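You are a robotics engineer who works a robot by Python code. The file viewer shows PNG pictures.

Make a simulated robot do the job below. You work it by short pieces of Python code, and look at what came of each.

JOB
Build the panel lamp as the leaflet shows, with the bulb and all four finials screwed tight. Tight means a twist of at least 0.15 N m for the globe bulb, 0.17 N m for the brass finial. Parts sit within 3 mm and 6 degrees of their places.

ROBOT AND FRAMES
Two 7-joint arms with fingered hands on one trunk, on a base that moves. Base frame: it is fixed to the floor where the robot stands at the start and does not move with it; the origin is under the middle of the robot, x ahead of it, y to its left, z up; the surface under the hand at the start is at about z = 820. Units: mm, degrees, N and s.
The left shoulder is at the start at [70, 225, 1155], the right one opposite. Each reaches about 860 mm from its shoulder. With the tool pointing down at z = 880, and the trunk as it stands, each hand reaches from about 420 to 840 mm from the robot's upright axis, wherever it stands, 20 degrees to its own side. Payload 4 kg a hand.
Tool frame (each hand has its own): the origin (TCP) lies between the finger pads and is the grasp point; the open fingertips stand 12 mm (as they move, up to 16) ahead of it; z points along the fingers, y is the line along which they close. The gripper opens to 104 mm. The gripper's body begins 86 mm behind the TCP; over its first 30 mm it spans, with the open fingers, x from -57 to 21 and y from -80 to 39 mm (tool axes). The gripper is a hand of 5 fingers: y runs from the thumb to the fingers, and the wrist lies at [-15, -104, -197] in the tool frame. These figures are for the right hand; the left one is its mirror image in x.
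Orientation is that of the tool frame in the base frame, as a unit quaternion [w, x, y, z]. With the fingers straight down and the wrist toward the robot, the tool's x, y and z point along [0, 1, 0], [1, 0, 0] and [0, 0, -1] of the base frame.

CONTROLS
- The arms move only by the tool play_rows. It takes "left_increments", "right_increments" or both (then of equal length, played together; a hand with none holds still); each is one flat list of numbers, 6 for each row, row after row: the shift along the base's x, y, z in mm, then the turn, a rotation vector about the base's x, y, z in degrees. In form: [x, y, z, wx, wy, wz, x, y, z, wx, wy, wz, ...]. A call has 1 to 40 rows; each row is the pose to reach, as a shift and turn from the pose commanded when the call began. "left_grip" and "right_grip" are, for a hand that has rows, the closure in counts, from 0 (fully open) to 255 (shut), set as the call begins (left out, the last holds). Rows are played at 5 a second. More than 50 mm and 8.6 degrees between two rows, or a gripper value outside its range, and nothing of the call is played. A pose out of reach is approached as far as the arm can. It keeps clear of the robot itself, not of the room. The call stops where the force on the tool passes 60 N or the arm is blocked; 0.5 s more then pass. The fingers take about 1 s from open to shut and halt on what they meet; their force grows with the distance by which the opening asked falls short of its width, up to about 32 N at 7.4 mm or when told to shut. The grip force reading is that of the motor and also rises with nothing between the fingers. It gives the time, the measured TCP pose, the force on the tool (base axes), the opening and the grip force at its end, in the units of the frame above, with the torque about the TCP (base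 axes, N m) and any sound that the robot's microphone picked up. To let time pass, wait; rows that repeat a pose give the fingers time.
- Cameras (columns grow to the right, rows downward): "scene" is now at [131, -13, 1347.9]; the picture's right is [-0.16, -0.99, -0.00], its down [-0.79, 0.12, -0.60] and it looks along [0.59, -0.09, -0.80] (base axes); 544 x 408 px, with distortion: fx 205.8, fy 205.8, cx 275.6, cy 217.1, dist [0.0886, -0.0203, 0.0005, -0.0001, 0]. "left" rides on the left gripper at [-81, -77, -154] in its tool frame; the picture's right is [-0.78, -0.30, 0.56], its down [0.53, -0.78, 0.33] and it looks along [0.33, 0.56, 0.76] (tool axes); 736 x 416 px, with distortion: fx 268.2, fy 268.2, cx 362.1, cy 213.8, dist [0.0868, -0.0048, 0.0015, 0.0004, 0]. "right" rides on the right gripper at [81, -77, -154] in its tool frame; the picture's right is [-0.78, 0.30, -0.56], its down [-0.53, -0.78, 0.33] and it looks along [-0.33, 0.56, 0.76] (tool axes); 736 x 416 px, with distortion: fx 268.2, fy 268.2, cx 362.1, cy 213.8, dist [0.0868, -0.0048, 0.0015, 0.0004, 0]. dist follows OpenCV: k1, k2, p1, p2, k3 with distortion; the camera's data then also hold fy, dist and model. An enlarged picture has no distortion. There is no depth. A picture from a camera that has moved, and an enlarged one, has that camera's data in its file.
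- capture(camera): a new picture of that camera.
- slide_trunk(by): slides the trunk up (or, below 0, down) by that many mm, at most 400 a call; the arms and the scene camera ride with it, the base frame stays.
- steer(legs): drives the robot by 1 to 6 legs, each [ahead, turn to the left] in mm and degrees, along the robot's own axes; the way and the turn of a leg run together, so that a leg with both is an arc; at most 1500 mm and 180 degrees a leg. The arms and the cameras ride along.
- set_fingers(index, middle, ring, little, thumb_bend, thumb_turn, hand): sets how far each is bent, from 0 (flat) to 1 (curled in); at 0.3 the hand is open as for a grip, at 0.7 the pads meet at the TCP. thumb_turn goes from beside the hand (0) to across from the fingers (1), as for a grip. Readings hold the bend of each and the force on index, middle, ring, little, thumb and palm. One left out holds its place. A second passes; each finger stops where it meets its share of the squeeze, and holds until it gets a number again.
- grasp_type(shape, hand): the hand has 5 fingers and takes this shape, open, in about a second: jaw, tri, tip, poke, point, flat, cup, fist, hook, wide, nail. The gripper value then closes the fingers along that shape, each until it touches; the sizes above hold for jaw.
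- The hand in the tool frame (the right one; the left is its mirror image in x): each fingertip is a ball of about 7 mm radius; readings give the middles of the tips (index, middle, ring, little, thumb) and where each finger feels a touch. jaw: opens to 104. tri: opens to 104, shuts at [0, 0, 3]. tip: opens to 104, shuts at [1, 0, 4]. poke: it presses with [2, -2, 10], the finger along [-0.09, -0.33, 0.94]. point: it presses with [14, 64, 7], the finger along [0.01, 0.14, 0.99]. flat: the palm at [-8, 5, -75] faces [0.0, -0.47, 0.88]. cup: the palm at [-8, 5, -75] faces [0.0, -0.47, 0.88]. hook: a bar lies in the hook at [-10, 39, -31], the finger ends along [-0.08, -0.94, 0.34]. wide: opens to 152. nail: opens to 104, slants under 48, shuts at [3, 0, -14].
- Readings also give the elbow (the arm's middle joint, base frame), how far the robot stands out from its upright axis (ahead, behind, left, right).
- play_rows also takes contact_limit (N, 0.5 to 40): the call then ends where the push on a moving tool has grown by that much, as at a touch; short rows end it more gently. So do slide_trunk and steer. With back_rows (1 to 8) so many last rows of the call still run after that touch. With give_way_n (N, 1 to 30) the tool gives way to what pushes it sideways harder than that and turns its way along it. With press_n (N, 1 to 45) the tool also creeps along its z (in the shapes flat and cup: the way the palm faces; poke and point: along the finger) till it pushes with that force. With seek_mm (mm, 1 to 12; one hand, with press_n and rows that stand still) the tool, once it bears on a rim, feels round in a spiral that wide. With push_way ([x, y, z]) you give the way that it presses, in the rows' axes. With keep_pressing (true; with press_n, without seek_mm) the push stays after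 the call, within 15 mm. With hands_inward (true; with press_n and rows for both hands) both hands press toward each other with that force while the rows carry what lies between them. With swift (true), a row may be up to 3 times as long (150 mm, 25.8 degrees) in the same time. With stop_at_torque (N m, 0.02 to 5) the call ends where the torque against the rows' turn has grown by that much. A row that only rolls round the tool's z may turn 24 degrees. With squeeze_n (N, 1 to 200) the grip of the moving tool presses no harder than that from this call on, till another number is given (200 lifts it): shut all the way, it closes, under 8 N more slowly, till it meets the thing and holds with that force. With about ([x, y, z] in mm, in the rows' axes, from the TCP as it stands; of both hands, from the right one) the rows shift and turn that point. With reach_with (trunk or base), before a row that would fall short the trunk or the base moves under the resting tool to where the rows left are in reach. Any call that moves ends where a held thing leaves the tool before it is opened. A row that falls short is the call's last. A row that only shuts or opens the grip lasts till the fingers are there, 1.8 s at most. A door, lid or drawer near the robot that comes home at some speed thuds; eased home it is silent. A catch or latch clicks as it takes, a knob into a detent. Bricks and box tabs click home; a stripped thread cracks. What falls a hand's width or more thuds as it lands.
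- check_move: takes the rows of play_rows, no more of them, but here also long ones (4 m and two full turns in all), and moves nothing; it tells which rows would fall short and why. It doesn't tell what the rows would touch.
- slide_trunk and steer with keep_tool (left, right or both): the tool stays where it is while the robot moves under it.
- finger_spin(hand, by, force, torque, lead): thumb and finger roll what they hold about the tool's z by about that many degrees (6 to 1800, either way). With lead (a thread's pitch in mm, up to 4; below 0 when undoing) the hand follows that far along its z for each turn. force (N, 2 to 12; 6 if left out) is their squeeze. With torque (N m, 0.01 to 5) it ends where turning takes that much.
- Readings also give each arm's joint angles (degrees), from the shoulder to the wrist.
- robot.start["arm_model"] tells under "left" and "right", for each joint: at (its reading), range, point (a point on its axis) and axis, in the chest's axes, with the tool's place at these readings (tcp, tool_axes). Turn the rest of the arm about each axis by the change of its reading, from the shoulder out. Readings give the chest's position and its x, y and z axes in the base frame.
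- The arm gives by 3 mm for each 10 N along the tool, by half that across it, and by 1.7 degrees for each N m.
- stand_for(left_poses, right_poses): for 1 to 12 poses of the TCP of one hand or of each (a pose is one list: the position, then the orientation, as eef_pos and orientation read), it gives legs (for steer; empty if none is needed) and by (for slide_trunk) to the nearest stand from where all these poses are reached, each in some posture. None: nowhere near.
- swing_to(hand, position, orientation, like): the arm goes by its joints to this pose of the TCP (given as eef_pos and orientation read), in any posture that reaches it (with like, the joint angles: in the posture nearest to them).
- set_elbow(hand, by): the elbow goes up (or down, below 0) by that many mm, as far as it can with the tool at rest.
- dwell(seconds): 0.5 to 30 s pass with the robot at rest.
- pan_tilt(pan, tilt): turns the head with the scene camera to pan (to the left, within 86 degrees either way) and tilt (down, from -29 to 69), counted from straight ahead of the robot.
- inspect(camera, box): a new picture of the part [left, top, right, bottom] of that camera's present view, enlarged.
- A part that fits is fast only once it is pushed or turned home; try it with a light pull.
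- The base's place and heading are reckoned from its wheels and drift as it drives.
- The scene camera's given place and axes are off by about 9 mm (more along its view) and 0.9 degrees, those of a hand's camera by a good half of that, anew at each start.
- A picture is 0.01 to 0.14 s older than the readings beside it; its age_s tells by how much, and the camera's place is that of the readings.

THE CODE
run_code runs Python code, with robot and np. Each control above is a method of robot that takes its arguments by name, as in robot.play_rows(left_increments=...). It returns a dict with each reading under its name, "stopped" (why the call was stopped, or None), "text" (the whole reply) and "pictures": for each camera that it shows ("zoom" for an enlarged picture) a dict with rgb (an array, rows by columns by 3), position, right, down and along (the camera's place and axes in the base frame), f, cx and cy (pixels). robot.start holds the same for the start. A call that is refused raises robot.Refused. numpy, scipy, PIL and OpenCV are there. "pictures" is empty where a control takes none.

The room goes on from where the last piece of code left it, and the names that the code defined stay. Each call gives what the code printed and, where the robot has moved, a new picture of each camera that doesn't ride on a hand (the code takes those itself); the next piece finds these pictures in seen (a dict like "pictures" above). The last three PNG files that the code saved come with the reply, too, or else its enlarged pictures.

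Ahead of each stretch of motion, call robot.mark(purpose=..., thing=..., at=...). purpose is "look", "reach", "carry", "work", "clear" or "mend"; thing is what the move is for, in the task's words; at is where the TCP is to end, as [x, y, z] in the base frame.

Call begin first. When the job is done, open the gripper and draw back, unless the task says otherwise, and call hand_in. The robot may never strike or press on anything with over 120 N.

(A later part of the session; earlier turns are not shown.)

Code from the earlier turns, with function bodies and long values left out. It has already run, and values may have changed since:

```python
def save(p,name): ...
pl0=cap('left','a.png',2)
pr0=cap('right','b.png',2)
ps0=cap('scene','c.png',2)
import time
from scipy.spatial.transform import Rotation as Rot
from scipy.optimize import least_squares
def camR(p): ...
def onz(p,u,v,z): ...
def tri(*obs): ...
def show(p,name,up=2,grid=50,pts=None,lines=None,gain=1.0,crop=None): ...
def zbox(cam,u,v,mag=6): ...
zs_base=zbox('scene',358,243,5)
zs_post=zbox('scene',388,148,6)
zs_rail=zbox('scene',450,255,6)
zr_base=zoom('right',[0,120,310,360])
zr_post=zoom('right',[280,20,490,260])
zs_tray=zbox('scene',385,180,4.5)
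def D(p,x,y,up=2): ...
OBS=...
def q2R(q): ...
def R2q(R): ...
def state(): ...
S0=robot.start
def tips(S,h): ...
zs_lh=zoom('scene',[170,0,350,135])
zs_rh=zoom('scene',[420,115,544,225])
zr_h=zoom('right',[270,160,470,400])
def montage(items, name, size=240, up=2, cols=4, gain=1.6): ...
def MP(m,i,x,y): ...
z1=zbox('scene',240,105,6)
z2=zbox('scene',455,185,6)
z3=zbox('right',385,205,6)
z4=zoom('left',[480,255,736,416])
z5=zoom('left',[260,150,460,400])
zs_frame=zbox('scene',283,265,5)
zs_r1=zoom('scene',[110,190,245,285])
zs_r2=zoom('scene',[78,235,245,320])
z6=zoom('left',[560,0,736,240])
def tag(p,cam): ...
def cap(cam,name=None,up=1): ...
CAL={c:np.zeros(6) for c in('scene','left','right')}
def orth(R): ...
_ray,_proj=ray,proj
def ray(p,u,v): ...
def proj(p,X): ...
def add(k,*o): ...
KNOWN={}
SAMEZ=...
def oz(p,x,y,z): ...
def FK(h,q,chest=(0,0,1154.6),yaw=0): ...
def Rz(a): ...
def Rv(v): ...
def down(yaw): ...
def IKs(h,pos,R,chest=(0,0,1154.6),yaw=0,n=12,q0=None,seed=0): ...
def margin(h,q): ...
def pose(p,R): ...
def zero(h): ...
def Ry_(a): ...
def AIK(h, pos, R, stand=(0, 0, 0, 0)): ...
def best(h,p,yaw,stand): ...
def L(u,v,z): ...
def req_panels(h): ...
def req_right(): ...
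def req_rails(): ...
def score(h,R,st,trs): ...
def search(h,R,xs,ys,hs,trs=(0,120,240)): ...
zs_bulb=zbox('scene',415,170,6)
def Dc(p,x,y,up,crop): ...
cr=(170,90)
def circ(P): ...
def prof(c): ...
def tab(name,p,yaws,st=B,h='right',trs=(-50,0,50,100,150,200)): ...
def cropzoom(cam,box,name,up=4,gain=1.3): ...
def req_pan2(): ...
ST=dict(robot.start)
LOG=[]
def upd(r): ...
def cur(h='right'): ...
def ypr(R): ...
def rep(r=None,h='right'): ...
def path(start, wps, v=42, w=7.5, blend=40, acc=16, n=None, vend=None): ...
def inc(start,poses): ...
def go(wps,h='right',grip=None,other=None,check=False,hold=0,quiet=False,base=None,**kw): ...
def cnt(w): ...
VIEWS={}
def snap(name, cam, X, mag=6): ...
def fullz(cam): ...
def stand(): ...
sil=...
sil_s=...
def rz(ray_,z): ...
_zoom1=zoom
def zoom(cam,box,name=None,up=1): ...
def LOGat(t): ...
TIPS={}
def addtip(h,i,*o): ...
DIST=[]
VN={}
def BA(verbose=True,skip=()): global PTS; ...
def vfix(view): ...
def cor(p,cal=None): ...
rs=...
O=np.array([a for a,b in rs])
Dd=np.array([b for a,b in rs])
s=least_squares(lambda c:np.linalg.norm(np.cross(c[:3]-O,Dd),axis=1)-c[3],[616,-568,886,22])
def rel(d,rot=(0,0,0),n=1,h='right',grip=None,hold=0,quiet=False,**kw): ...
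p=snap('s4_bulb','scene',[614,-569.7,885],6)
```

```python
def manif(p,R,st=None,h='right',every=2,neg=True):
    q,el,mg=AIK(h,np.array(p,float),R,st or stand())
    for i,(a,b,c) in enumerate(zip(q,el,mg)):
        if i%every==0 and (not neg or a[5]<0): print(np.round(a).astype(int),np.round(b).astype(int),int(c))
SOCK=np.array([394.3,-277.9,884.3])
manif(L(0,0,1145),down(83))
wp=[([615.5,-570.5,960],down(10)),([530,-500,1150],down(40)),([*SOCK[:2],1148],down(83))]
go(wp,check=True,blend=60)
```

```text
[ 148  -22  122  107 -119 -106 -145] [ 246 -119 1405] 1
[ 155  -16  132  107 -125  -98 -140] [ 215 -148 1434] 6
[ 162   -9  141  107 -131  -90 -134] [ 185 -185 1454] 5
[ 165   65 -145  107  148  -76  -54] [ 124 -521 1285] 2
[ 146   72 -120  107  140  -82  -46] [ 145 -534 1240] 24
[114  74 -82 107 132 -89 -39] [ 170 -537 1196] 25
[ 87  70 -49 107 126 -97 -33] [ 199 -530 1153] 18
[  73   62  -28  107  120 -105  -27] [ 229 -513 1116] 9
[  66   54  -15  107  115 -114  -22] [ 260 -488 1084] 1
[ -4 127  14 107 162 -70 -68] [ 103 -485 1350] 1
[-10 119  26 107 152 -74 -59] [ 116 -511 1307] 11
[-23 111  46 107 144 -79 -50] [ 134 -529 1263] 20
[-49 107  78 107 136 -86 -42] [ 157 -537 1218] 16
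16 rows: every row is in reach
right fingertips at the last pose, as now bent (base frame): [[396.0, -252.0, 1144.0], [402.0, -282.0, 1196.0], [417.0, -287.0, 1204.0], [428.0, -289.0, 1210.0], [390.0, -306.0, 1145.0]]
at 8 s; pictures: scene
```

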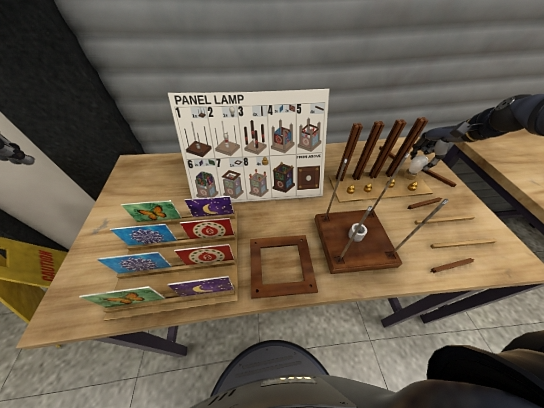

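```python
st=(0.3,-0.2,0,110)
def swingdev(qa,qb,st,h='right'):
    P=np.array([FK(h,qa+(qb-qa)*t,(st[0],st[1],1154.6+st[3]),st[2])[0] for t in np.linspace(0,1,11)])
    Z=np.array([FK(h,qa+(qb-qa)*t,(st[0],st[1],1154.6+st[3]),st[2])[1][2,2] for t in np.linspace(0,1,11)])
    Lin=np.linspace(P[0],P[-1],11); return np.linalg.norm(P-Lin,axis=1).max(),P[:,2].min(),np.degrees(np.arccos(-Z.max())),P
qT,elT,mgT=AIK('right',L(0,0,1160),down(83),st); k=(qT[:,5]<0)&(qT[:,1]<90)&(qT[:,4]>0)&(mgT>12); qT=qT[k]; print(np.round(qT))
for P1,y in[((480,-480,1200),30),((440,-470,1200),30),((420,-470,1200),50),((400,-450,1200),40),((380,-450,1200),60),((450,-430,1200),20)]:
    q,el,mg=AIK('right',np.array(P1,float),down(y),st); k=(q[:,5]<0)&(q[:,1]>90)&(q[:,4]>0)
    print(P1,y)
    for a in q[k][::3]:
        d=[swingdev(a,b,st)[:3] for b in qT]; i=np.argmin([x[0] for x in d]); print('  ',np.round(a).astype(int),'->',np.round(qT[i]).astype(int),np.round(d[i]))
```

```text
[[ 132.   79. -119.  116.  130.  -73.  -50.]
 [ 105.   80.  -90.  116.  126.  -77.  -46.]
 [  79.   79.  -60.  116.  122.  -81.  -43.]
 [  62.   76.  -40.  116.  119.  -86.  -41.]
 [  52.   72.  -27.  116.  116.  -90.  -38.]
 [  47.   67.  -19.  116.  113.  -95.  -36.]
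 [  44.   62.  -12.  116.  111. -100.  -34.]]
(480, -480, 1200) 30
   [ -3 128 -14  91 158 -49 -52] -> [ 52  72 -27 116 116 -90 -38] [  45. 1147.   13.]
   [  1 115  -4  91 137 -56 -38] -> [ 47  67 -19 116 113 -95 -36] [  33. 1150.    9.]
   [ -1 103  11  91 120 -66 -28] -> [ 52  72 -27 116 116 -90 -38] [  27. 1155.    6.]
(440, -470, 1200) 30
   [  6 133 -24 100 164 -46 -57] -> [ 52  72 -27 116 116 -90 -38] [  41. 1148.   13.]
   [ 14 120 -19 100 142 -52 -40] -> [ 52  72 -27 116 116 -90 -38] [  28. 1152.    8.]
   [ 24 108 -16 100 124 -63 -29] -> [ 52  72 -27 116 116 -90 -38] [  18. 1158.    5.]
   [ 51  95 -30 100 111 -75 -22] -> [ 62  76 -40 116 119 -86 -41] [  15. 1160.    1.]
(420, -470, 1200) 50
   [  8 125 -21  94 160 -62 -71] -> [ 52  72 -27 116 116 -90 -38] [  39. 1147.   11.]
   [ 16 113 -15  94 142 -68 -58] -> [ 52  72 -27 116 116 -90 -38] [  25. 1153.    7.]
   [ 27 100 -13  94 128 -78 -48] -> [ 52  72 -27 116 116 -90 -38] [  15. 1160.    4.]
(400, -450, 1200) 40
   [ 16 130 -28 105 159 -52 -61] -> [ 52  72 -27 116 116 -90 -38] [  33. 1151.   10.]
   [ 27 118 -26 105 140 -59 -46] -> [ 52  72 -27 116 116 -90 -38] [  20. 1157.    6.]
   [ 45 106 -31 105 125 -70 -35] -> [ 62  76 -40 116 119 -86 -41] [  12. 1160.    3.]
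   [108  97 -82 105 113 -83 -27] -> [ 79  79 -60 116 122 -81 -43] [  13. 1160.    3.]
(380, -450, 1200) 60
   [ 15 126 -26 100 160 -67 -78] -> [ 47  67 -19 116 113 -95 -36] [  36. 1148.    9.]
   [ 26 114 -23 100 145 -73 -65] -> [ 52  72 -27 116 116 -90 -38] [  21. 1156.    5.]
   [ 47 102 -31 100 131 -83 -54] -> [ 52  72 -27 116 116 -90 -38] [  12. 1160.    2.]
   [ 143   96 -114  100  120  -94  -46] -> [ 132   79 -119  116  130  -73  -50] [  16. 1160.    2.]
(450, -430, 1200) 20
   [  6 136 -21 109 155 -35 -36] -> [ 52  72 -27 116 116 -90 -38] [  37. 1153.   11.]
   [ 13 123 -15 109 131 -44 -17] -> [ 47  67 -19 116 113 -95 -36] [  26. 1155.    7.]
   [ 20 109 -10 109 114 -57  -7] -> [ 47  67 -19 116 113 -95 -36] [  18. 1158.    5.]
   [ 33  95 -12 109 102 -71  -1] -> [ 52  72 -27 116 116 -90 -38] [  12. 1160.    3.]
at 8 s; pictures: none, as the robot has not moved
```

```python
robot.mark(purpose='carry',thing='globe bulb',at=[394.3,-277.9,930])
rep(upd(robot.slide_trunk(by=115)))
if ST['right_opening']>35 and not ST['stopped']:
    wp=[([560,-540,1110],down(18)),([470,-475,1195],down(32))]
    go(wp,blend=60)
    qa=np.array(ST['right_joint angles']); st=stand()
    qT,elT,mgT=AIK('right',np.r_[SOCK[:2],1170],down(83),st); k=(qT[:,5]<0)&(qT[:,1]<80)&(qT[:,4]>0)&(mgT>12); qT=qT[k]
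    for b in qT: print(np.round(b),np.round(swingdev(qa,b,st)[:3]))
```

```text
t=10.3 stop=None pos=[ 616.7 -569.7 1001.4] ypr=[ 9.82  0.25 -0.06] F=[0.1, 0.5, -1.2] T=[-0.02, -0.03, -0.01] open=38.6 gf=8.9 ff=[8.1, 0.0, 0.1, 0.0, 8.2, 0.0] q=[-66, 123, 26, 54, 160, -36, -49] chest=1261.1
t=12.6 stop=None pos=[ 468.5 -476.3 1196.3] ypr=[32.1  -0.35  0.32] F=[-0.1, 0.2, 0.3] T=[0.01, 0.01, 0.01] open=38.3 gf=8.6 ff=[8.6, 0.1, 0.0, 0.0, 8.6, 0.1] q=[6, 106, 1, 93, 125, -64, -32] chest=1261.0
   > right joints allow a turn about the tool's z of: [210.0, -120.0]
[ 135.   78. -120.  115.  131.  -74.  -49.] [  37. 1151.   11.]
[110.  80. -92. 115. 127. -78. -46.] [  34. 1156.    9.]
[ 84.  79. -64. 115. 124. -82. -43.] [  29. 1160.    7.]
[ 67.  76. -43. 115. 121. -87. -40.] [  26. 1161.    6.]
[ 56.  72. -29. 115. 117. -91. -37.] [  24. 1160.    7.]
[ 50.  67. -20. 115. 115. -96. -35.] [  24. 1159.    7.]
[  47.   63.  -14.  115.  112. -101.  -33.] [  26. 1158.    8.]
at 13 s; pictures: scene
```

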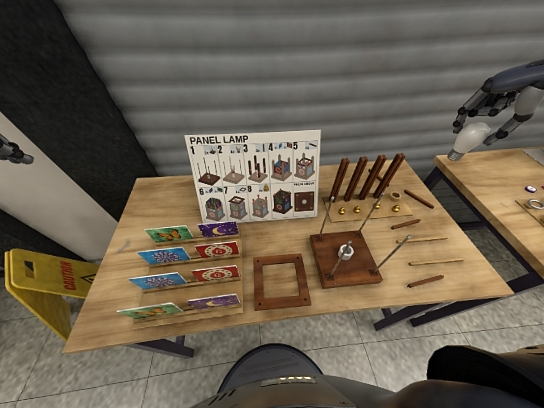

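```python
def T2W(X,h='right'):
    p,R=cur(h); return p+np.array(X,float)@R.T
def W2T(X,h='right'):
    p,R=cur(h); return (np.array(X,float)-p)@R
print(ST['right_fingertips'])
p=snap('r5_bulb','right',T2W([0,0,20]),2.5); show(p,'a.png',pts=np.r_[tips(ST,'right')[[0,4]],T2W([[0,-1,3],[0,-1,61]])],gain=1.3)
p=snap('s5_bulb','scene',T2W([0,0,10]),5); show(p,'b.png',pts=np.r_[tips(ST,'right')[[0,4]],T2W([[0,-1,3],[0,-1,61]])],gain=1.3)
```

```text
[[0.5, 25.4, 3.9], [-9.2, -2.9, -59.4], [-24.7, -4.2, -65.6], [-36.8, -5.5, -70.2], [1.6, -28.9, 2.9]]
at 13 s; pictures: a.png, b.png
```

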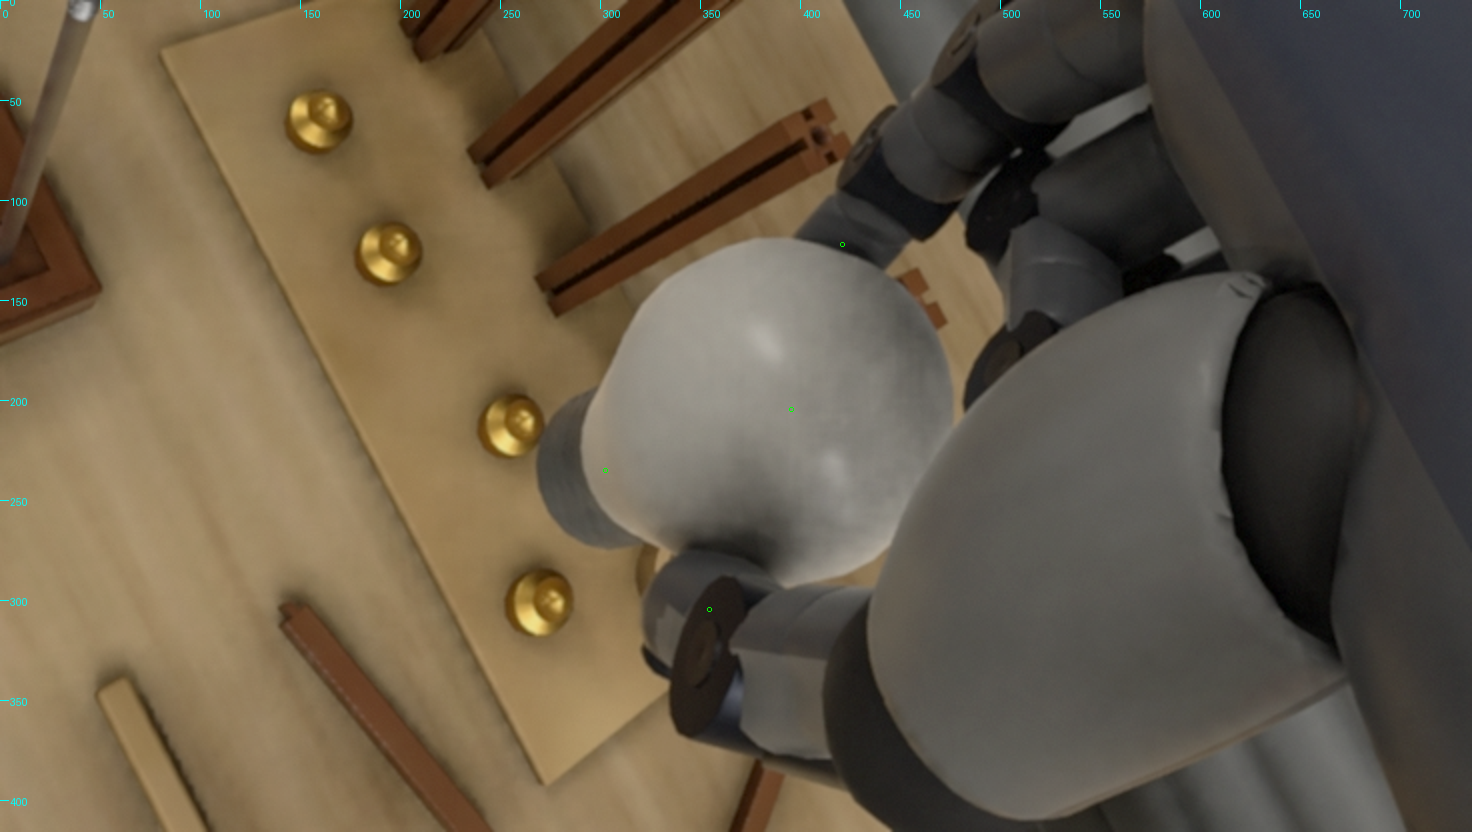

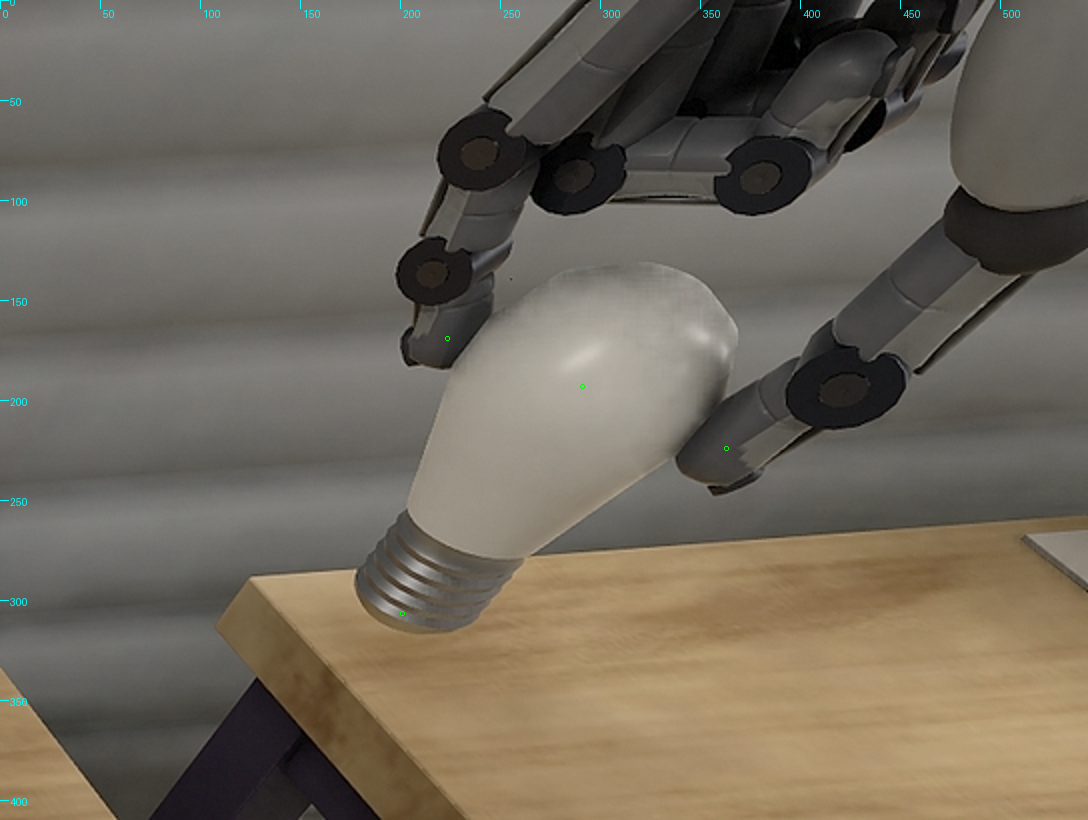

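```python
r=upd(robot.swing_to(hand='right',position=[float(SOCK[0]),float(SOCK[1]),1170.],orientation=[float(x) for x in R2q(down(83))],like=[50,67,-20,115,115,-96,-35])); rep(r)
print(ST['right_elbow'])
p=fullz('right'); 
rods=[L(u,v,1060) for u,v in[(65,65),(65,-65),(-65,65),(-65,-65)]]
show(p,'a.png',grid=0,pts=rods+[SOCK])
go([([*SOCK[:2],955],down(83))],check=True)
```

```text
t=14.9 stop=None pos=[ 393.3 -278.7 1169.9] ypr=[82.89  0.21 -0.24] F=[-0.1, -0.3, 0.0] T=[0.01, 0.0, 0.03] open=38.0 gf=9.2 ff=[8.5, 0.0, 0.0, 0.0, 8.7, 0.0] q=[49, 67, -19, 115, 114, -96, -35] chest=1261.2
[187.1, -525.9, 1186.6]
8 rows: every row is in reach
right fingertips at the last pose, as now bent (base frame): [[398.0, -252.0, 951.0], [404.0, -281.0, 1014.0], [420.0, -284.0, 1020.0], [432.0, -287.0, 1025.0], [392.0, -306.0, 952.0]]
at 15 s; pictures: scene, a.png
```

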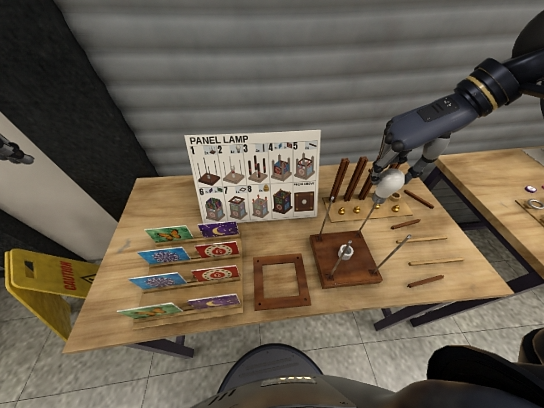

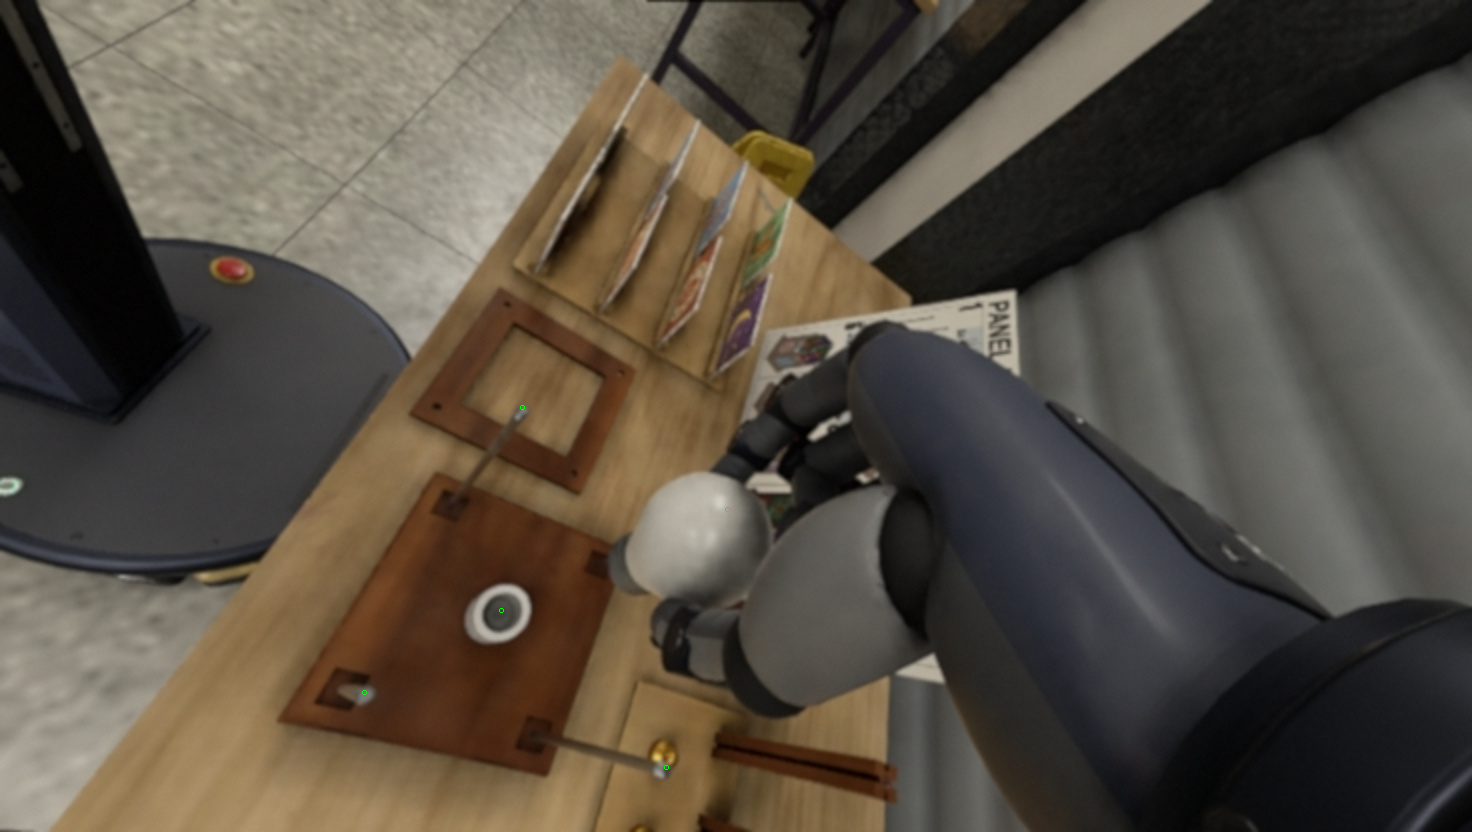

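```python
PTS0=dict(PTS)
GUESS={'rodFL':L(65,65,1060),'rodNL':L(-65,65,1060),'hFL':np.array([425.3,-6.8,827.2]),'hNL':np.array([295,1.2,827.2]),'hNR':np.array([287.3,-128.6,827.2])}
def where(k): return PTS[k] if k in PTS else GUESS[k]
def multi(cam,keys,name,size=300,up=2,cols=4,gain=1.5,mag=6):
    f=cap(cam); items=[]
    for k in keys:
        X=where(k) if isinstance(k,str) else k; u,v=proj(f,X); p=zbox(cam,u,v,mag); u,v=proj(p,X); items.append((p,u,v,k if isinstance(k,str) else ''))
    return montage(items,name,size,up,cols,gain)
m1=multi('right',['rodNL','rodNR','rodFR','sock','hFL','hFR','hNL','hNR','NL--','NR++','FR-+','moonF-'],'a.png',size=296)
m2=multi('scene',['rodNL','rodNR','rodFR','rodFL','hFL','hFR','hNL','hNR'],'b.png',size=296,up=4)
```

```text
at 15 s; pictures: a.png, b.png
```

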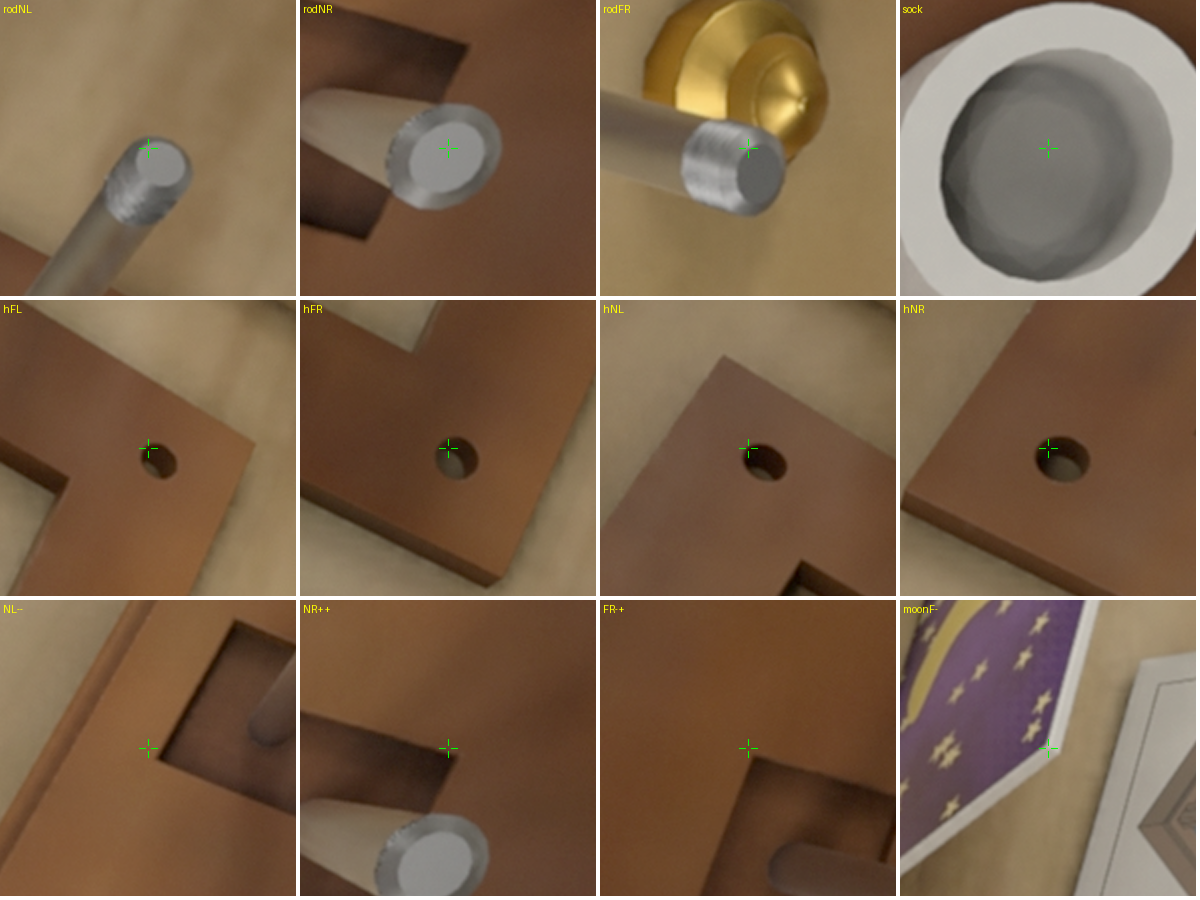

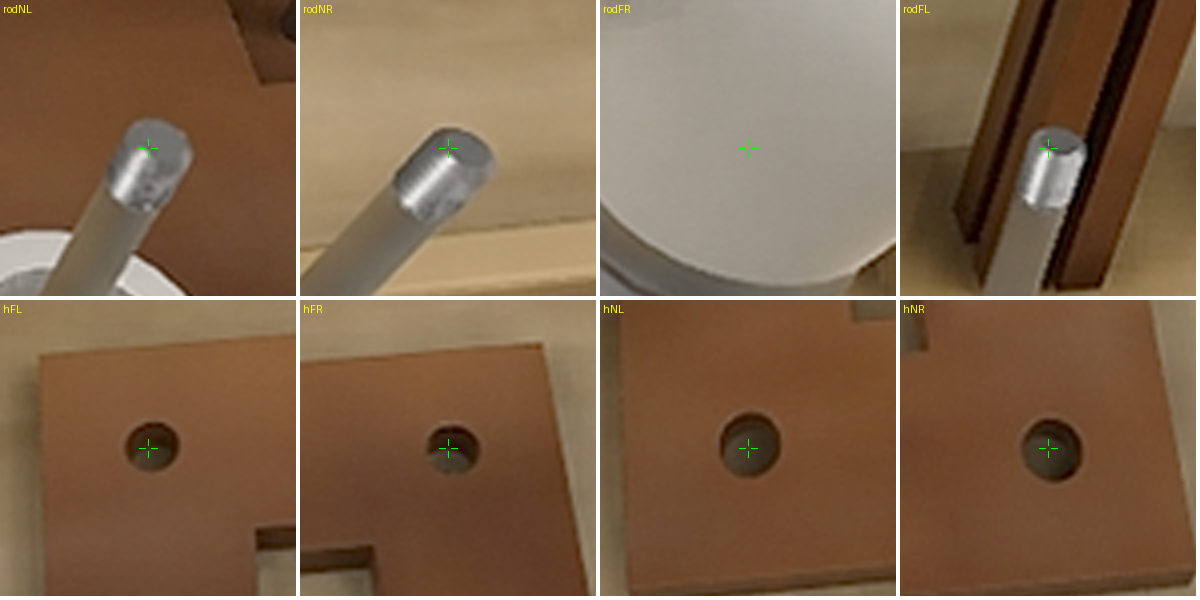

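```python
for i,(k,x,y) in enumerate([('rodNL',160,163),('rodNR',447,159),('rodFR',760,173),('sock',1057,165),('hFL',159,461),('hFR',457,458),('hNL',765,462),('hNR',1062,459),('NL--',159,759),('NR++',457,755),('FR-+',754,756),('moonF-',1056,751)]): add(k,MP(m1,i,x,y))
for i,k,x,y in[(0,'rodNL',158,143),(1,'rodNR',458,151),(3,'rodFL',1057,142),(4,'hFL',152,447),(5,'hFR',453,450),(6,'hNL',750,445),(7,'hNR',1052,450)]: add(k,MP(m2,i,x,y))
add('NL-+',MP(m1,8,236,620)); add('f1',MP(m1,2,801,103),D(z6,1412,590)); add('frFL',MP(m1,4,255,444),MP(m2,4,40,355)); add('frFR',MP(m2,5,542,343)); add('friFR',MP(m1,5,412,353),MP(m2,5,373,545))
add('hFL',D(zs_frame,267,208)); add('hNL',D(zs_frame,286,679)); add('hNR',D(zs_frame,817,630))
add('rodNL',D(zs_base,660,75)); add('rodFL',D(zs_tray,203,242))
SAMEZ[3]=['rodFR','rodNR','rodNL','rodFL']; SAMEZ[4]+=['hFL','hNL','hNR']
DIST=[('rodNL','rodNR',130),('rodFR','rodNR',130),('rodFL','rodFR',130),('rodFL','rodNL',130),('rodFL','rodNR',183.85)]
DIST=[]
t0=time.time(); BA(); print(time.time()-t0)
for a,b in[('rodNL','rodNR'),('rodFR','rodNR'),('rodFL','rodFR'),('rodFL','rodNL'),('hFL','hFR'),('hFL','hNL'),('hNL','hNR'),('hNR','hFR')]: print(a,b,np.linalg.norm(PTS[a]-PTS[b]))
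```

```text
scene [-0.09  3.77  7.48 -0.08 -0.47  0.16] +- [1.38 1.14 1.26 0.1  0.11 0.11]
left [ 0.07  0.63  5.77 -0.59  0.16 -0.12] +- [0.89 1.   1.07 0.21 0.18 0.15]
right [ 5.79 -1.63  6.66  0.03  0.41 -0.4 ] +- [0.51 0.51 0.73 0.11 0.11 0.12]
rms 0.6056903353218539
('left', 0.0) [-0.02  0.1  -0.24 -0.01 -0.02 -0.04]
('right', 0.0) [-0.27 -0.56 -0.09  0.04  0.04 -0.  ]
('right', 5.3) [ 0.22  0.14  0.96 -0.06  0.   -0.05]
('right', 6.9) [ 0.14  0.17 -0.13  0.01 -0.02 -0.04]
('right', 14.9) [-0.06  0.12 -0.29  0.03  0.06  0.07]
('scene', 0.0) [ 0.01  0.27 -0.23  0.01  0.    0.01]
('scene', 6.9) [-0.17 -0.54  0.3  -0.02 -0.   -0.01]
('scene', 14.9) [ 0.15  0.23 -0.11  0.   -0.    0.  ]
FL++ [ 473.58 -205.69  851.13] [0.28 0.12] 
FL+- [ 472.58 -226.4   851.12] [0.45 0.51 0.26] 
FL-- [ 452.03 -225.55  851.14] [0.19 0.52 0.12] 
FL-+ [ 452.84 -204.99  851.13] [0.4  0.96 0.33] 
FR++ [ 468.47 -336.5   851.1 ] [0.52 0.7 ] 
FR-- [ 447.02 -355.4   851.13] [0.09 0.16] 
FR-+ [ 447.74 -334.75  851.15] [0.46 0.46 0.14] 
NL++ [ 343.48 -200.71  851.13] [0.13 0.14] 
NL-- [ 322.17 -220.23  851.11] [0.25 0.07 0.1 ] 
NL-+ [ 322.89 -199.84  851.1 ] [0.23 0.23 0.07] 
NR++ [ 338.39 -330.36  851.15] [0.32 0.56 0.09] 
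NR-- [ 316.84 -350.64  851.12] [0.31 0.48] 
NR-+ [ 317.72 -330.07  851.12] [0.19 0.21] 
sock [ 395.08 -278.03  883.2 ] [0.19 0.68 0.14] 
rodFR [ 457.93 -345.49 1059.34] [0.13 0.57 0.08] 
rodNR [ 328.   -340.63 1059.4 ] [0.53 0.08 0.4  0.49 0.05 0.09] 
p1 [ 640.35 -324.74 1024.2 ] [0.38 0.53 0.12] 
p2 [ 637.9  -384.67 1024.21] [0.14 0.41] 
p3 [ 635.32 -444.85 1024.16] [0.25 0.91 0.01] 
p4 [ 633.18 -504.98 1024.18] [0.2  1.81 0.01] 
trayNL [ 541.97 -291.59  824.71] [0.37 0.45 0.3 ] 
p1b-+ [ 631.61 -315.61  826.41] [0.34 0.39 0.15] 
p1b-- [ 630.04 -334.09  827.62] [0.73 0.56 0.34] 
hFR [ 418.12 -136.58  827.03] [0.19 0.21 0.33 0.05 0.03] 
frFR [ 431.98 -152.48  826.96] [0.11 0.1  0.62 0.12] 
frFL [442.43   6.94 826.96] [0.3  0.46 0.13 0.14] 
friFR [ 405.59 -122.65  827.01] [0.29 0.52 0.66 0.5  0.51] 
L0lit [ 612.78   10.9  1164.24] [0.49] [-0.2  -0.06 -0.86]
L0ring [ 616.24   -4.06 1144.85] [0.52 0.89] [ 0.02 -0.13 -0.25]
L0mid [ 614.46  -20.89 1141.47] [0.59 1.02] [ 0.1  -0.06 -0.43]
L0th [ 495.74  -32.31 1143.19] [0.45 0.47] [-0.37  0.46  0.09]
L0ind [ 613.66  -38.16 1142.46] [0.99] [0.35 0.18 0.16]
R0ind [ 429.61 -390.01 1048.28] [1.39 0.17] [ 0.6  -0.61  0.  ]
R0mid [ 430.41 -407.44 1047.2 ] [0.54 0.04] [ 0.31 -0.13 -0.2 ]
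R0ring [ 430.45 -423.4  1051.62] [0.27 0.1 ] [ 0.35 -0.4   0.3 ]
R0th [ 311.79 -395.35 1048.73] [1.27 1.43] [-0.22 -0.05  0.02]
moonF- [531.78  47.17 915.94] [1.01 0.23 0.18] 
f2 [ 575.2  -400.56  854.14] [0.21 0.33] 
f4 [ 558.23 -543.43  853.96] [0.23 0.6  0.12] 
p3b-+ [ 626.18 -435.35  827.36] [0.25 0.22 0.8 ] 
p3b-- [ 625.11 -454.8   827.31] [0.3  0.19 0.22] 
tipright0_6.9 [ 657.11 -558.93  879.93] [0.94 2.32] [-1.37 -2.   -0.15]
tipright4_6.9 [ 575.89 -572.43  881.17] [0.16 1.02] [-0.54  0.03 -0.45]
p4b-- [ 623.11 -514.62  827.22] [0.08 0.25 3.94] 
p4b-+ [ 623.77 -495.06  827.28] [0.07 0.12 0.22 0.76] 
rodNL [ 332.85 -210.47 1059.43] [0.04 0.21 0.08] 
hFL [426.72  -6.58 826.97] [0.11 0.05 0.21] 
hNL [296.75   1.91 826.96] [0.17 0.23 0.13] 
hNR [ 288.27 -128.11  826.98] [0.12 0.22 0.11] 
rodFL [ 463.27 -215.74 1059.39] [0.13 0.16] 
f1 [ 574.6  -341.22  858.42] [0.08 0.32] 
0.728055477142334
rodNL rodNR 130.24570848039107
rodFR rodNR 130.01966449969024
rodFL rodFR 129.85448354372232
rodFL rodNL 130.5243565108036
hFL hFR 130.27532110438767
hFL hNL 130.24453719786868
hNL hNR 130.29717041967155
hNR hFR 130.12683489344235
at 15 s; pictures: none, as the robot has not moved
```

```python
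C0=np.mean([PTS[k][:2] for k in('rodFL','rodFR','rodNL','rodNR')],0); LY=-2.2; print(C0)
def toolray(p,u,v,h='right'):
    # ray in the tool frame of the picture's moment
    o,d=ray(p,u,v); t=p['view'][1]; S=LOGat(t); A,b=vfix((h,t)); P=A@np.array(S[h+'_eef_pos'])+b; R=A@orth(q2R(S[h+'_orientation']))
    return (o-P)@R,d@R
def circres(rays,c,a,r):
    out=[]
    for o,d in rays:
        X=o+d*((c-o)@a)/(d@a); k=abs(d@a)
        e=X-c; n=e/np.linalg.norm(e); t=np.cross(a,n); m=np.cross(t,d); m/=np.linalg.norm(m)
        out.append((np.linalg.norm(e)-r)*abs(n@m))
    return np.array(out)
s5,r5=VIEWS['s5_bulb'],VIEWS['r5_bulb']
botr=[toolray(*D(s5,x,y)) for x,y in[(355,580),(362,600),(385,620),(420,632),(450,630),(475,616)]]+[toolray(*D(r5,x,y)) for x,y in[(548,425),(537,465),(543,505),(570,538),(600,548)]]
topr=[toolray(*D(s5,x,y)) for x,y in[(407,512),(425,532),(455,549),(490,558),(525,557)]]+[toolray(*D(r5,x,y)) for x,y in[(588,405),(582,440),(590,490),(615,522)]]
glob=[toolray(*D(s5,x,y)) for x,y in[(455,366),(490,318),(550,277),(620,262),(670,267),(712,295),(738,330),(730,388)]]+[toolray(*D(r5,x,y)) for x,y in[(650,290),(700,255),(770,238),(840,250),(900,285),(940,345),(954,410),(860,567),(790,585)]]
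def f(x):
    a=np.array([x[3],x[4],1]);a/=np.linalg.norm(a); G=x[:3]
    return np.r_[circres(botr,G+a*x[5],a,x[6]),circres(topr,G+a*x[7],a,x[8]),[np.linalg.norm(np.cross(G-o,d))-22.7 for o,d in glob]]
s=least_squares(f,[0,0,3,0,0,56,13,36,13]); print(s.x,np.degrees(s.x[3:5]),s.fun)
```

```text
[ 395.51 -278.08]
[ 1.88 -1.58  1.68 -0.01  0.01 54.68 12.69 33.37 14.3 ] [-0.84  0.35] [ 0.02 -0.08  0.2   0.03 -0.96 -0.57 -0.14 -0.01  0.45  0.58  0.3   0.33  0.16  0.13 -0.11 -0.58 -0.01 -0.14  0.21  0.05  0.21  0.4   0.97  0.78  0.77 -0.09
  0.31 -0.53  0.43 -0.18 -0.79 -1.14 -0.8  -0.73 -0.43 -0.15 -0.25]
at 15 s; pictures: none, as the robot has not moved
```

```python
SOCK=np.array([*C0,883.2])
R=down(83); tgt=SOCK+[0,0,7]-R@[1.1,-1.3,58]; print(tgt)
go([([tgt[0],tgt[1],1100],R),(tgt,R)],v=35)
def ring(c,r,a=(0,0,1),n=24):
    a=np.array(a,float);a/=np.linalg.norm(a);u=np.cross(a,[1,0.01,0.02]);u/=np.linalg.norm(u);v=np.cross(a,u)
    return np.array([np.array(c)+r*(np.cos(t)*u+np.sin(t)*v) for t in np.linspace(0,2*np.pi,n+1)])
p=snap('r6','right',SOCK,5); show(p,'a.png',gain=1.2,pts=[SOCK])
p=snap('s6','scene',SOCK+[0,0,10],6); show(p,'b.png',gain=1.2,up=4,crop=(140,100,410,310),pts=[SOCK])
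```

```text
[ 396.76 -276.93  948.2 ]
t=17.1 stop=None pos=[ 396.8 -278.1  948.8] ypr=[83.   -0.33  0.25] F=[0.1, 0.3, 0.3] T=[-0.02, 0.0, -0.02] open=38.6 gf=9.3 ff=[8.9, 0.1, 0.2, 0.0, 8.9, 0.0] q=[18, 69, -27, 114, 98, -69, -56] chest=1263.2
   > right joints allow a turn about the tool's z of: [130.0, -160.0]
at 17 s; pictures: scene, a.png, b.png
```

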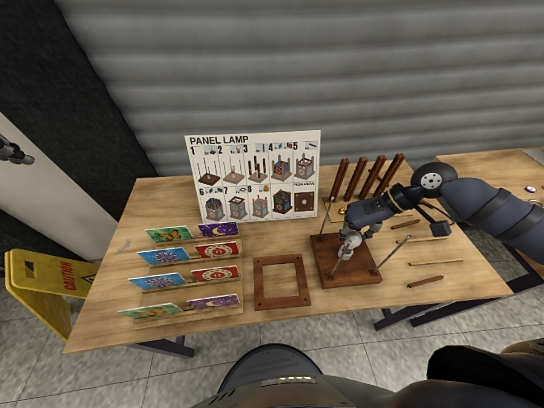

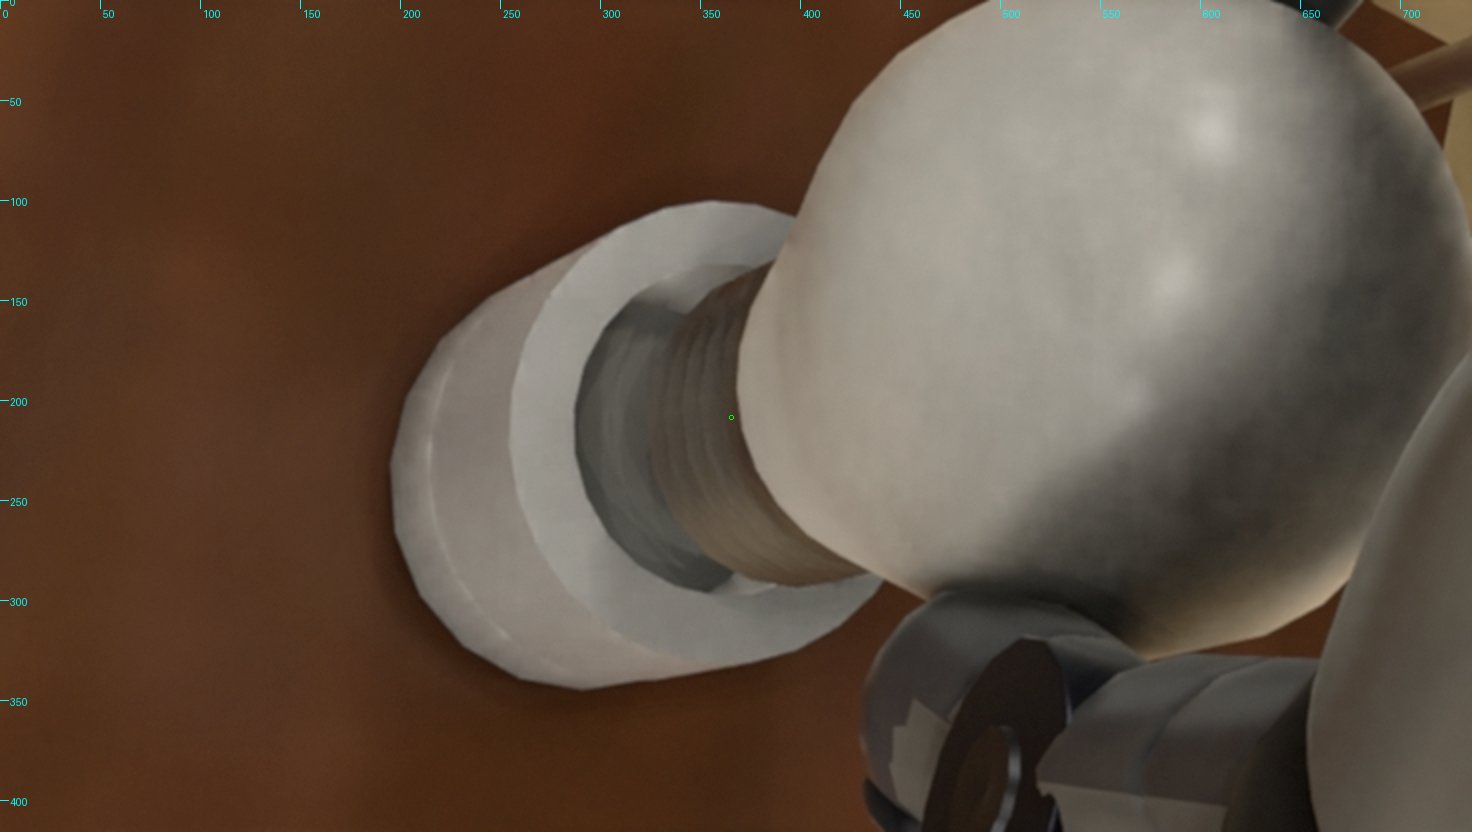

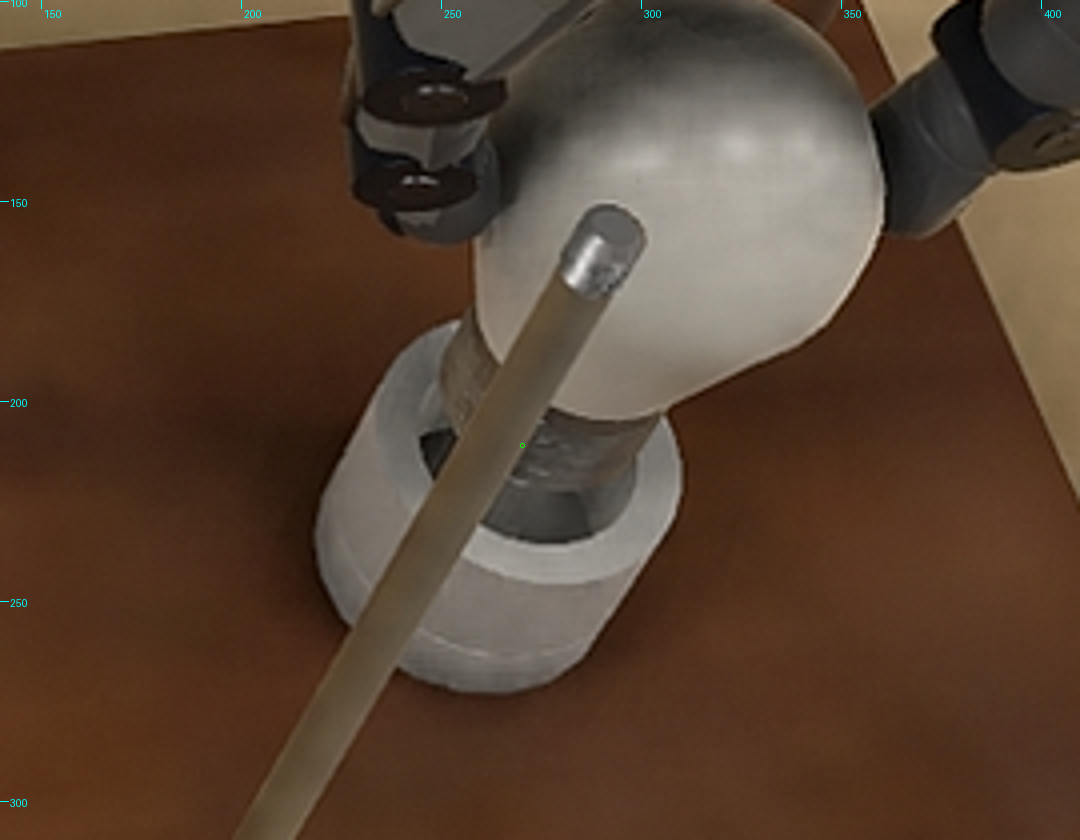

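```python
r6,s6=VIEWS['r6'],VIEWS['s6']; c6=(140,100)
def fitc(rays,x0,a=np.array([0,0,1.])):
    s=least_squares(lambda x:circres(rays,x[:3],a,x[3]),x0); return s.x,np.abs(s.fun).max()
rim=[ray(*D(r6,x,y)) for x,y in[(738,264),(672,278),(625,303),(588,355),(575,420),(585,490),(625,555),(680,587),(740,595)]]+[ray(*Dc(s6,x,y,4,c6)) for x,y in[(420,425),(424,460),(485,527),(545,543),(595,535),(627,508),(637,472)]]
cap_=[ray(*D(r6,x,y)) for x,y in[(700,300),(662,360),(650,430),(665,495),(700,548),(750,578),(810,585)]]+[ray(*Dc(s6,x,y,4,c6)) for x,y in[(438,385),(450,420),(515,478),(560,489),(600,483),(630,462)]]
a,b=fitc(rim,[*SOCK,14]),fitc(cap_,[*(SOCK+[0,0,9]),13]); print(a,b,a[0]-b[0])
```

```text
(array([ 395.43, -278.86,  883.05,   13.57]), np.float64(0.3063323727721655)) (array([ 397.74, -278.98,  892.  ,   12.84]), np.float64(0.2311523897867024)) [-2.32  0.13 -8.94  0.73]
at 17 s; pictures: none, as the robot has not moved
```

```python
def rows(lst,h='right',grip=None,quiet=False,**kw):
    a={h+'_increments':[float(x) for r_ in lst for x in (list(r_)+[0,0,0])[:6]]}
    if grip is not None: a[h+'_grip']=int(grip)
    r=upd(robot.play_rows(**a,**kw))
    if not quiet: rep(r,h)
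    return r
rows([[-2.3,0.1,-2]]+[[-2.3,0.1,-z] for z in np.arange(5,32,3)],contact_limit=3)
p=snap('r7','right',SOCK+[0,0,15],3.5); show(p,'a.png',gain=1.2,up=1.5)
p=snap('s7','scene',SOCK+[0,0,10],6); show(p,'b.png',gain=1.2,up=4,crop=(140,80,410,310),pts=[SOCK])
```

```text
t=18.9 stop=stopped in row 7 (right hand): the force on the tool changed by as much as was asked; the commanded pose now lies on the row's line, as far along as the tool got pos=[ 395.2 -276.8  935.1] ypr=[83.   -0.33  0.25] F=[-0.2, -0.5, -0.5] T=[0.02, -0.01, -0.02] open=39.8 gf=8.9 ff=[8.6, 0.0, 0.1, 0.0, 8.9, 0.0] q=[17, 68, -28, 113, 97, -68, -57] chest=1263.2
   > right joints allow a turn about the tool's z of: [130.0, -160.0]
   > stopped in row 7 (right hand): the force on the tool changed by as much as was asked; the commanded pose now lies on the row's line, as far along as the tool got
at 19 s; pictures: scene, a.png, b.png
```

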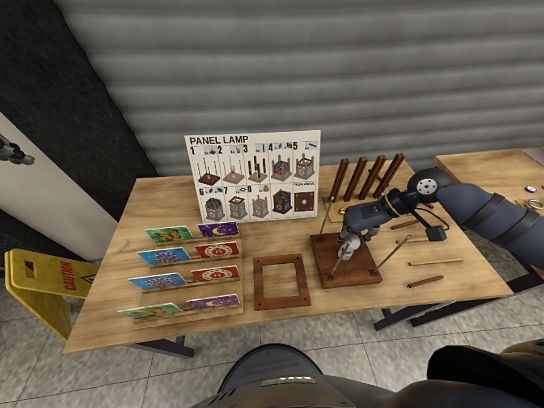

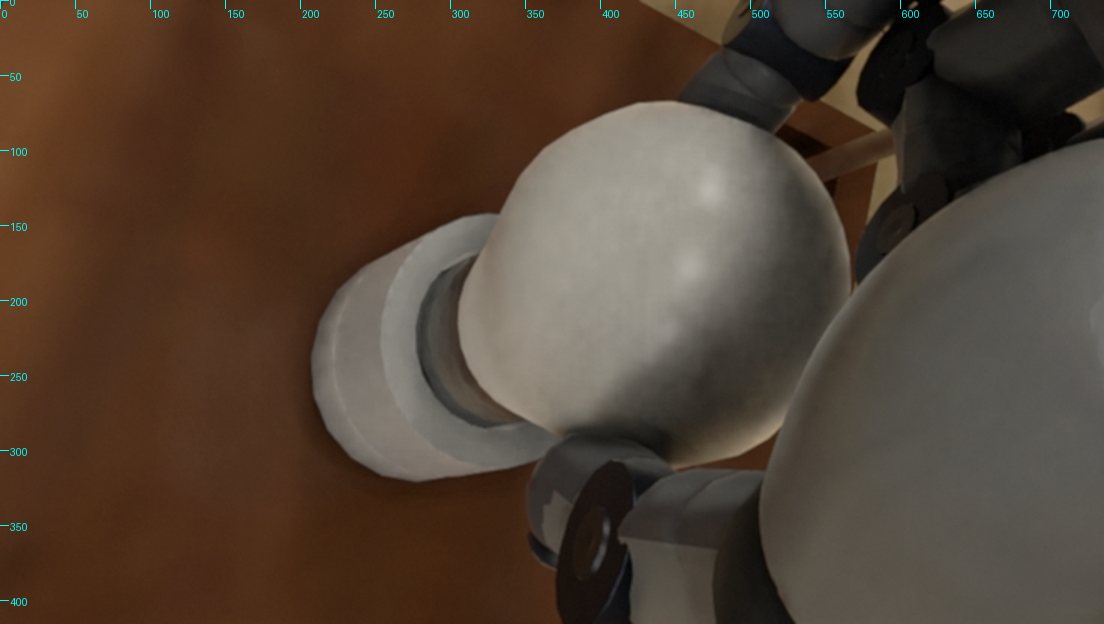

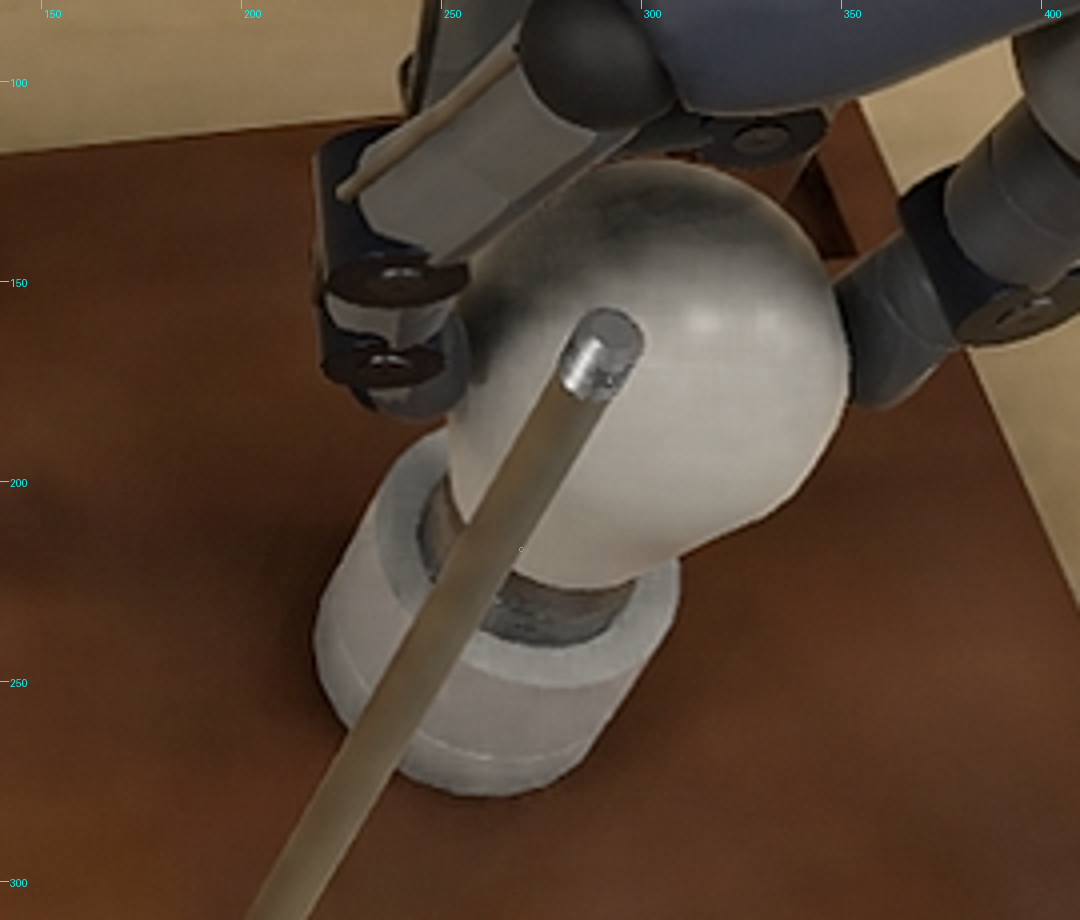

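```python
robot.mark(purpose='work',thing='globe bulb',at=[395,-277,925])
r=upd(robot.finger_spin(hand='right',by=270,force=6,torque=0.2,lead=3.6)); rep(r); print(ST['right_fingertips'])
p=snap('r8','right',SOCK+[0,0,15],3.5); show(p,'a.png',gain=1.2,up=1.5)
p=snap('s8','scene',SOCK+[0,0,10],6); show(p,'b.png',gain=1.2,up=4,crop=(140,80,410,310),pts=[SOCK])
```

```text
t=35.5 stop=None pos=[ 395.3 -276.5  933.8] ypr=[83.   -0.33  0.25] F=[0.2, 0.6, 0.6] T=[0.01, -0.01, -0.03] open=44.6 gf=0.2 ff=[0.0, 0.0, 0.0, 0.0, 0.1, 0.0] q=[17, 68, -28, 113, 97, -68, -57] chest=1263.2
   > fingers rolled: 268.0
   > strokes: 8
[[8.8, 28.6, 3.4], [-9.1, -3.1, -51.0], [-25.3, -5.9, -58.6], [-37.0, -6.7, -65.8], [-10.2, -31.5, 3.2]]
at 36 s; pictures: scene, a.png, b.png
```

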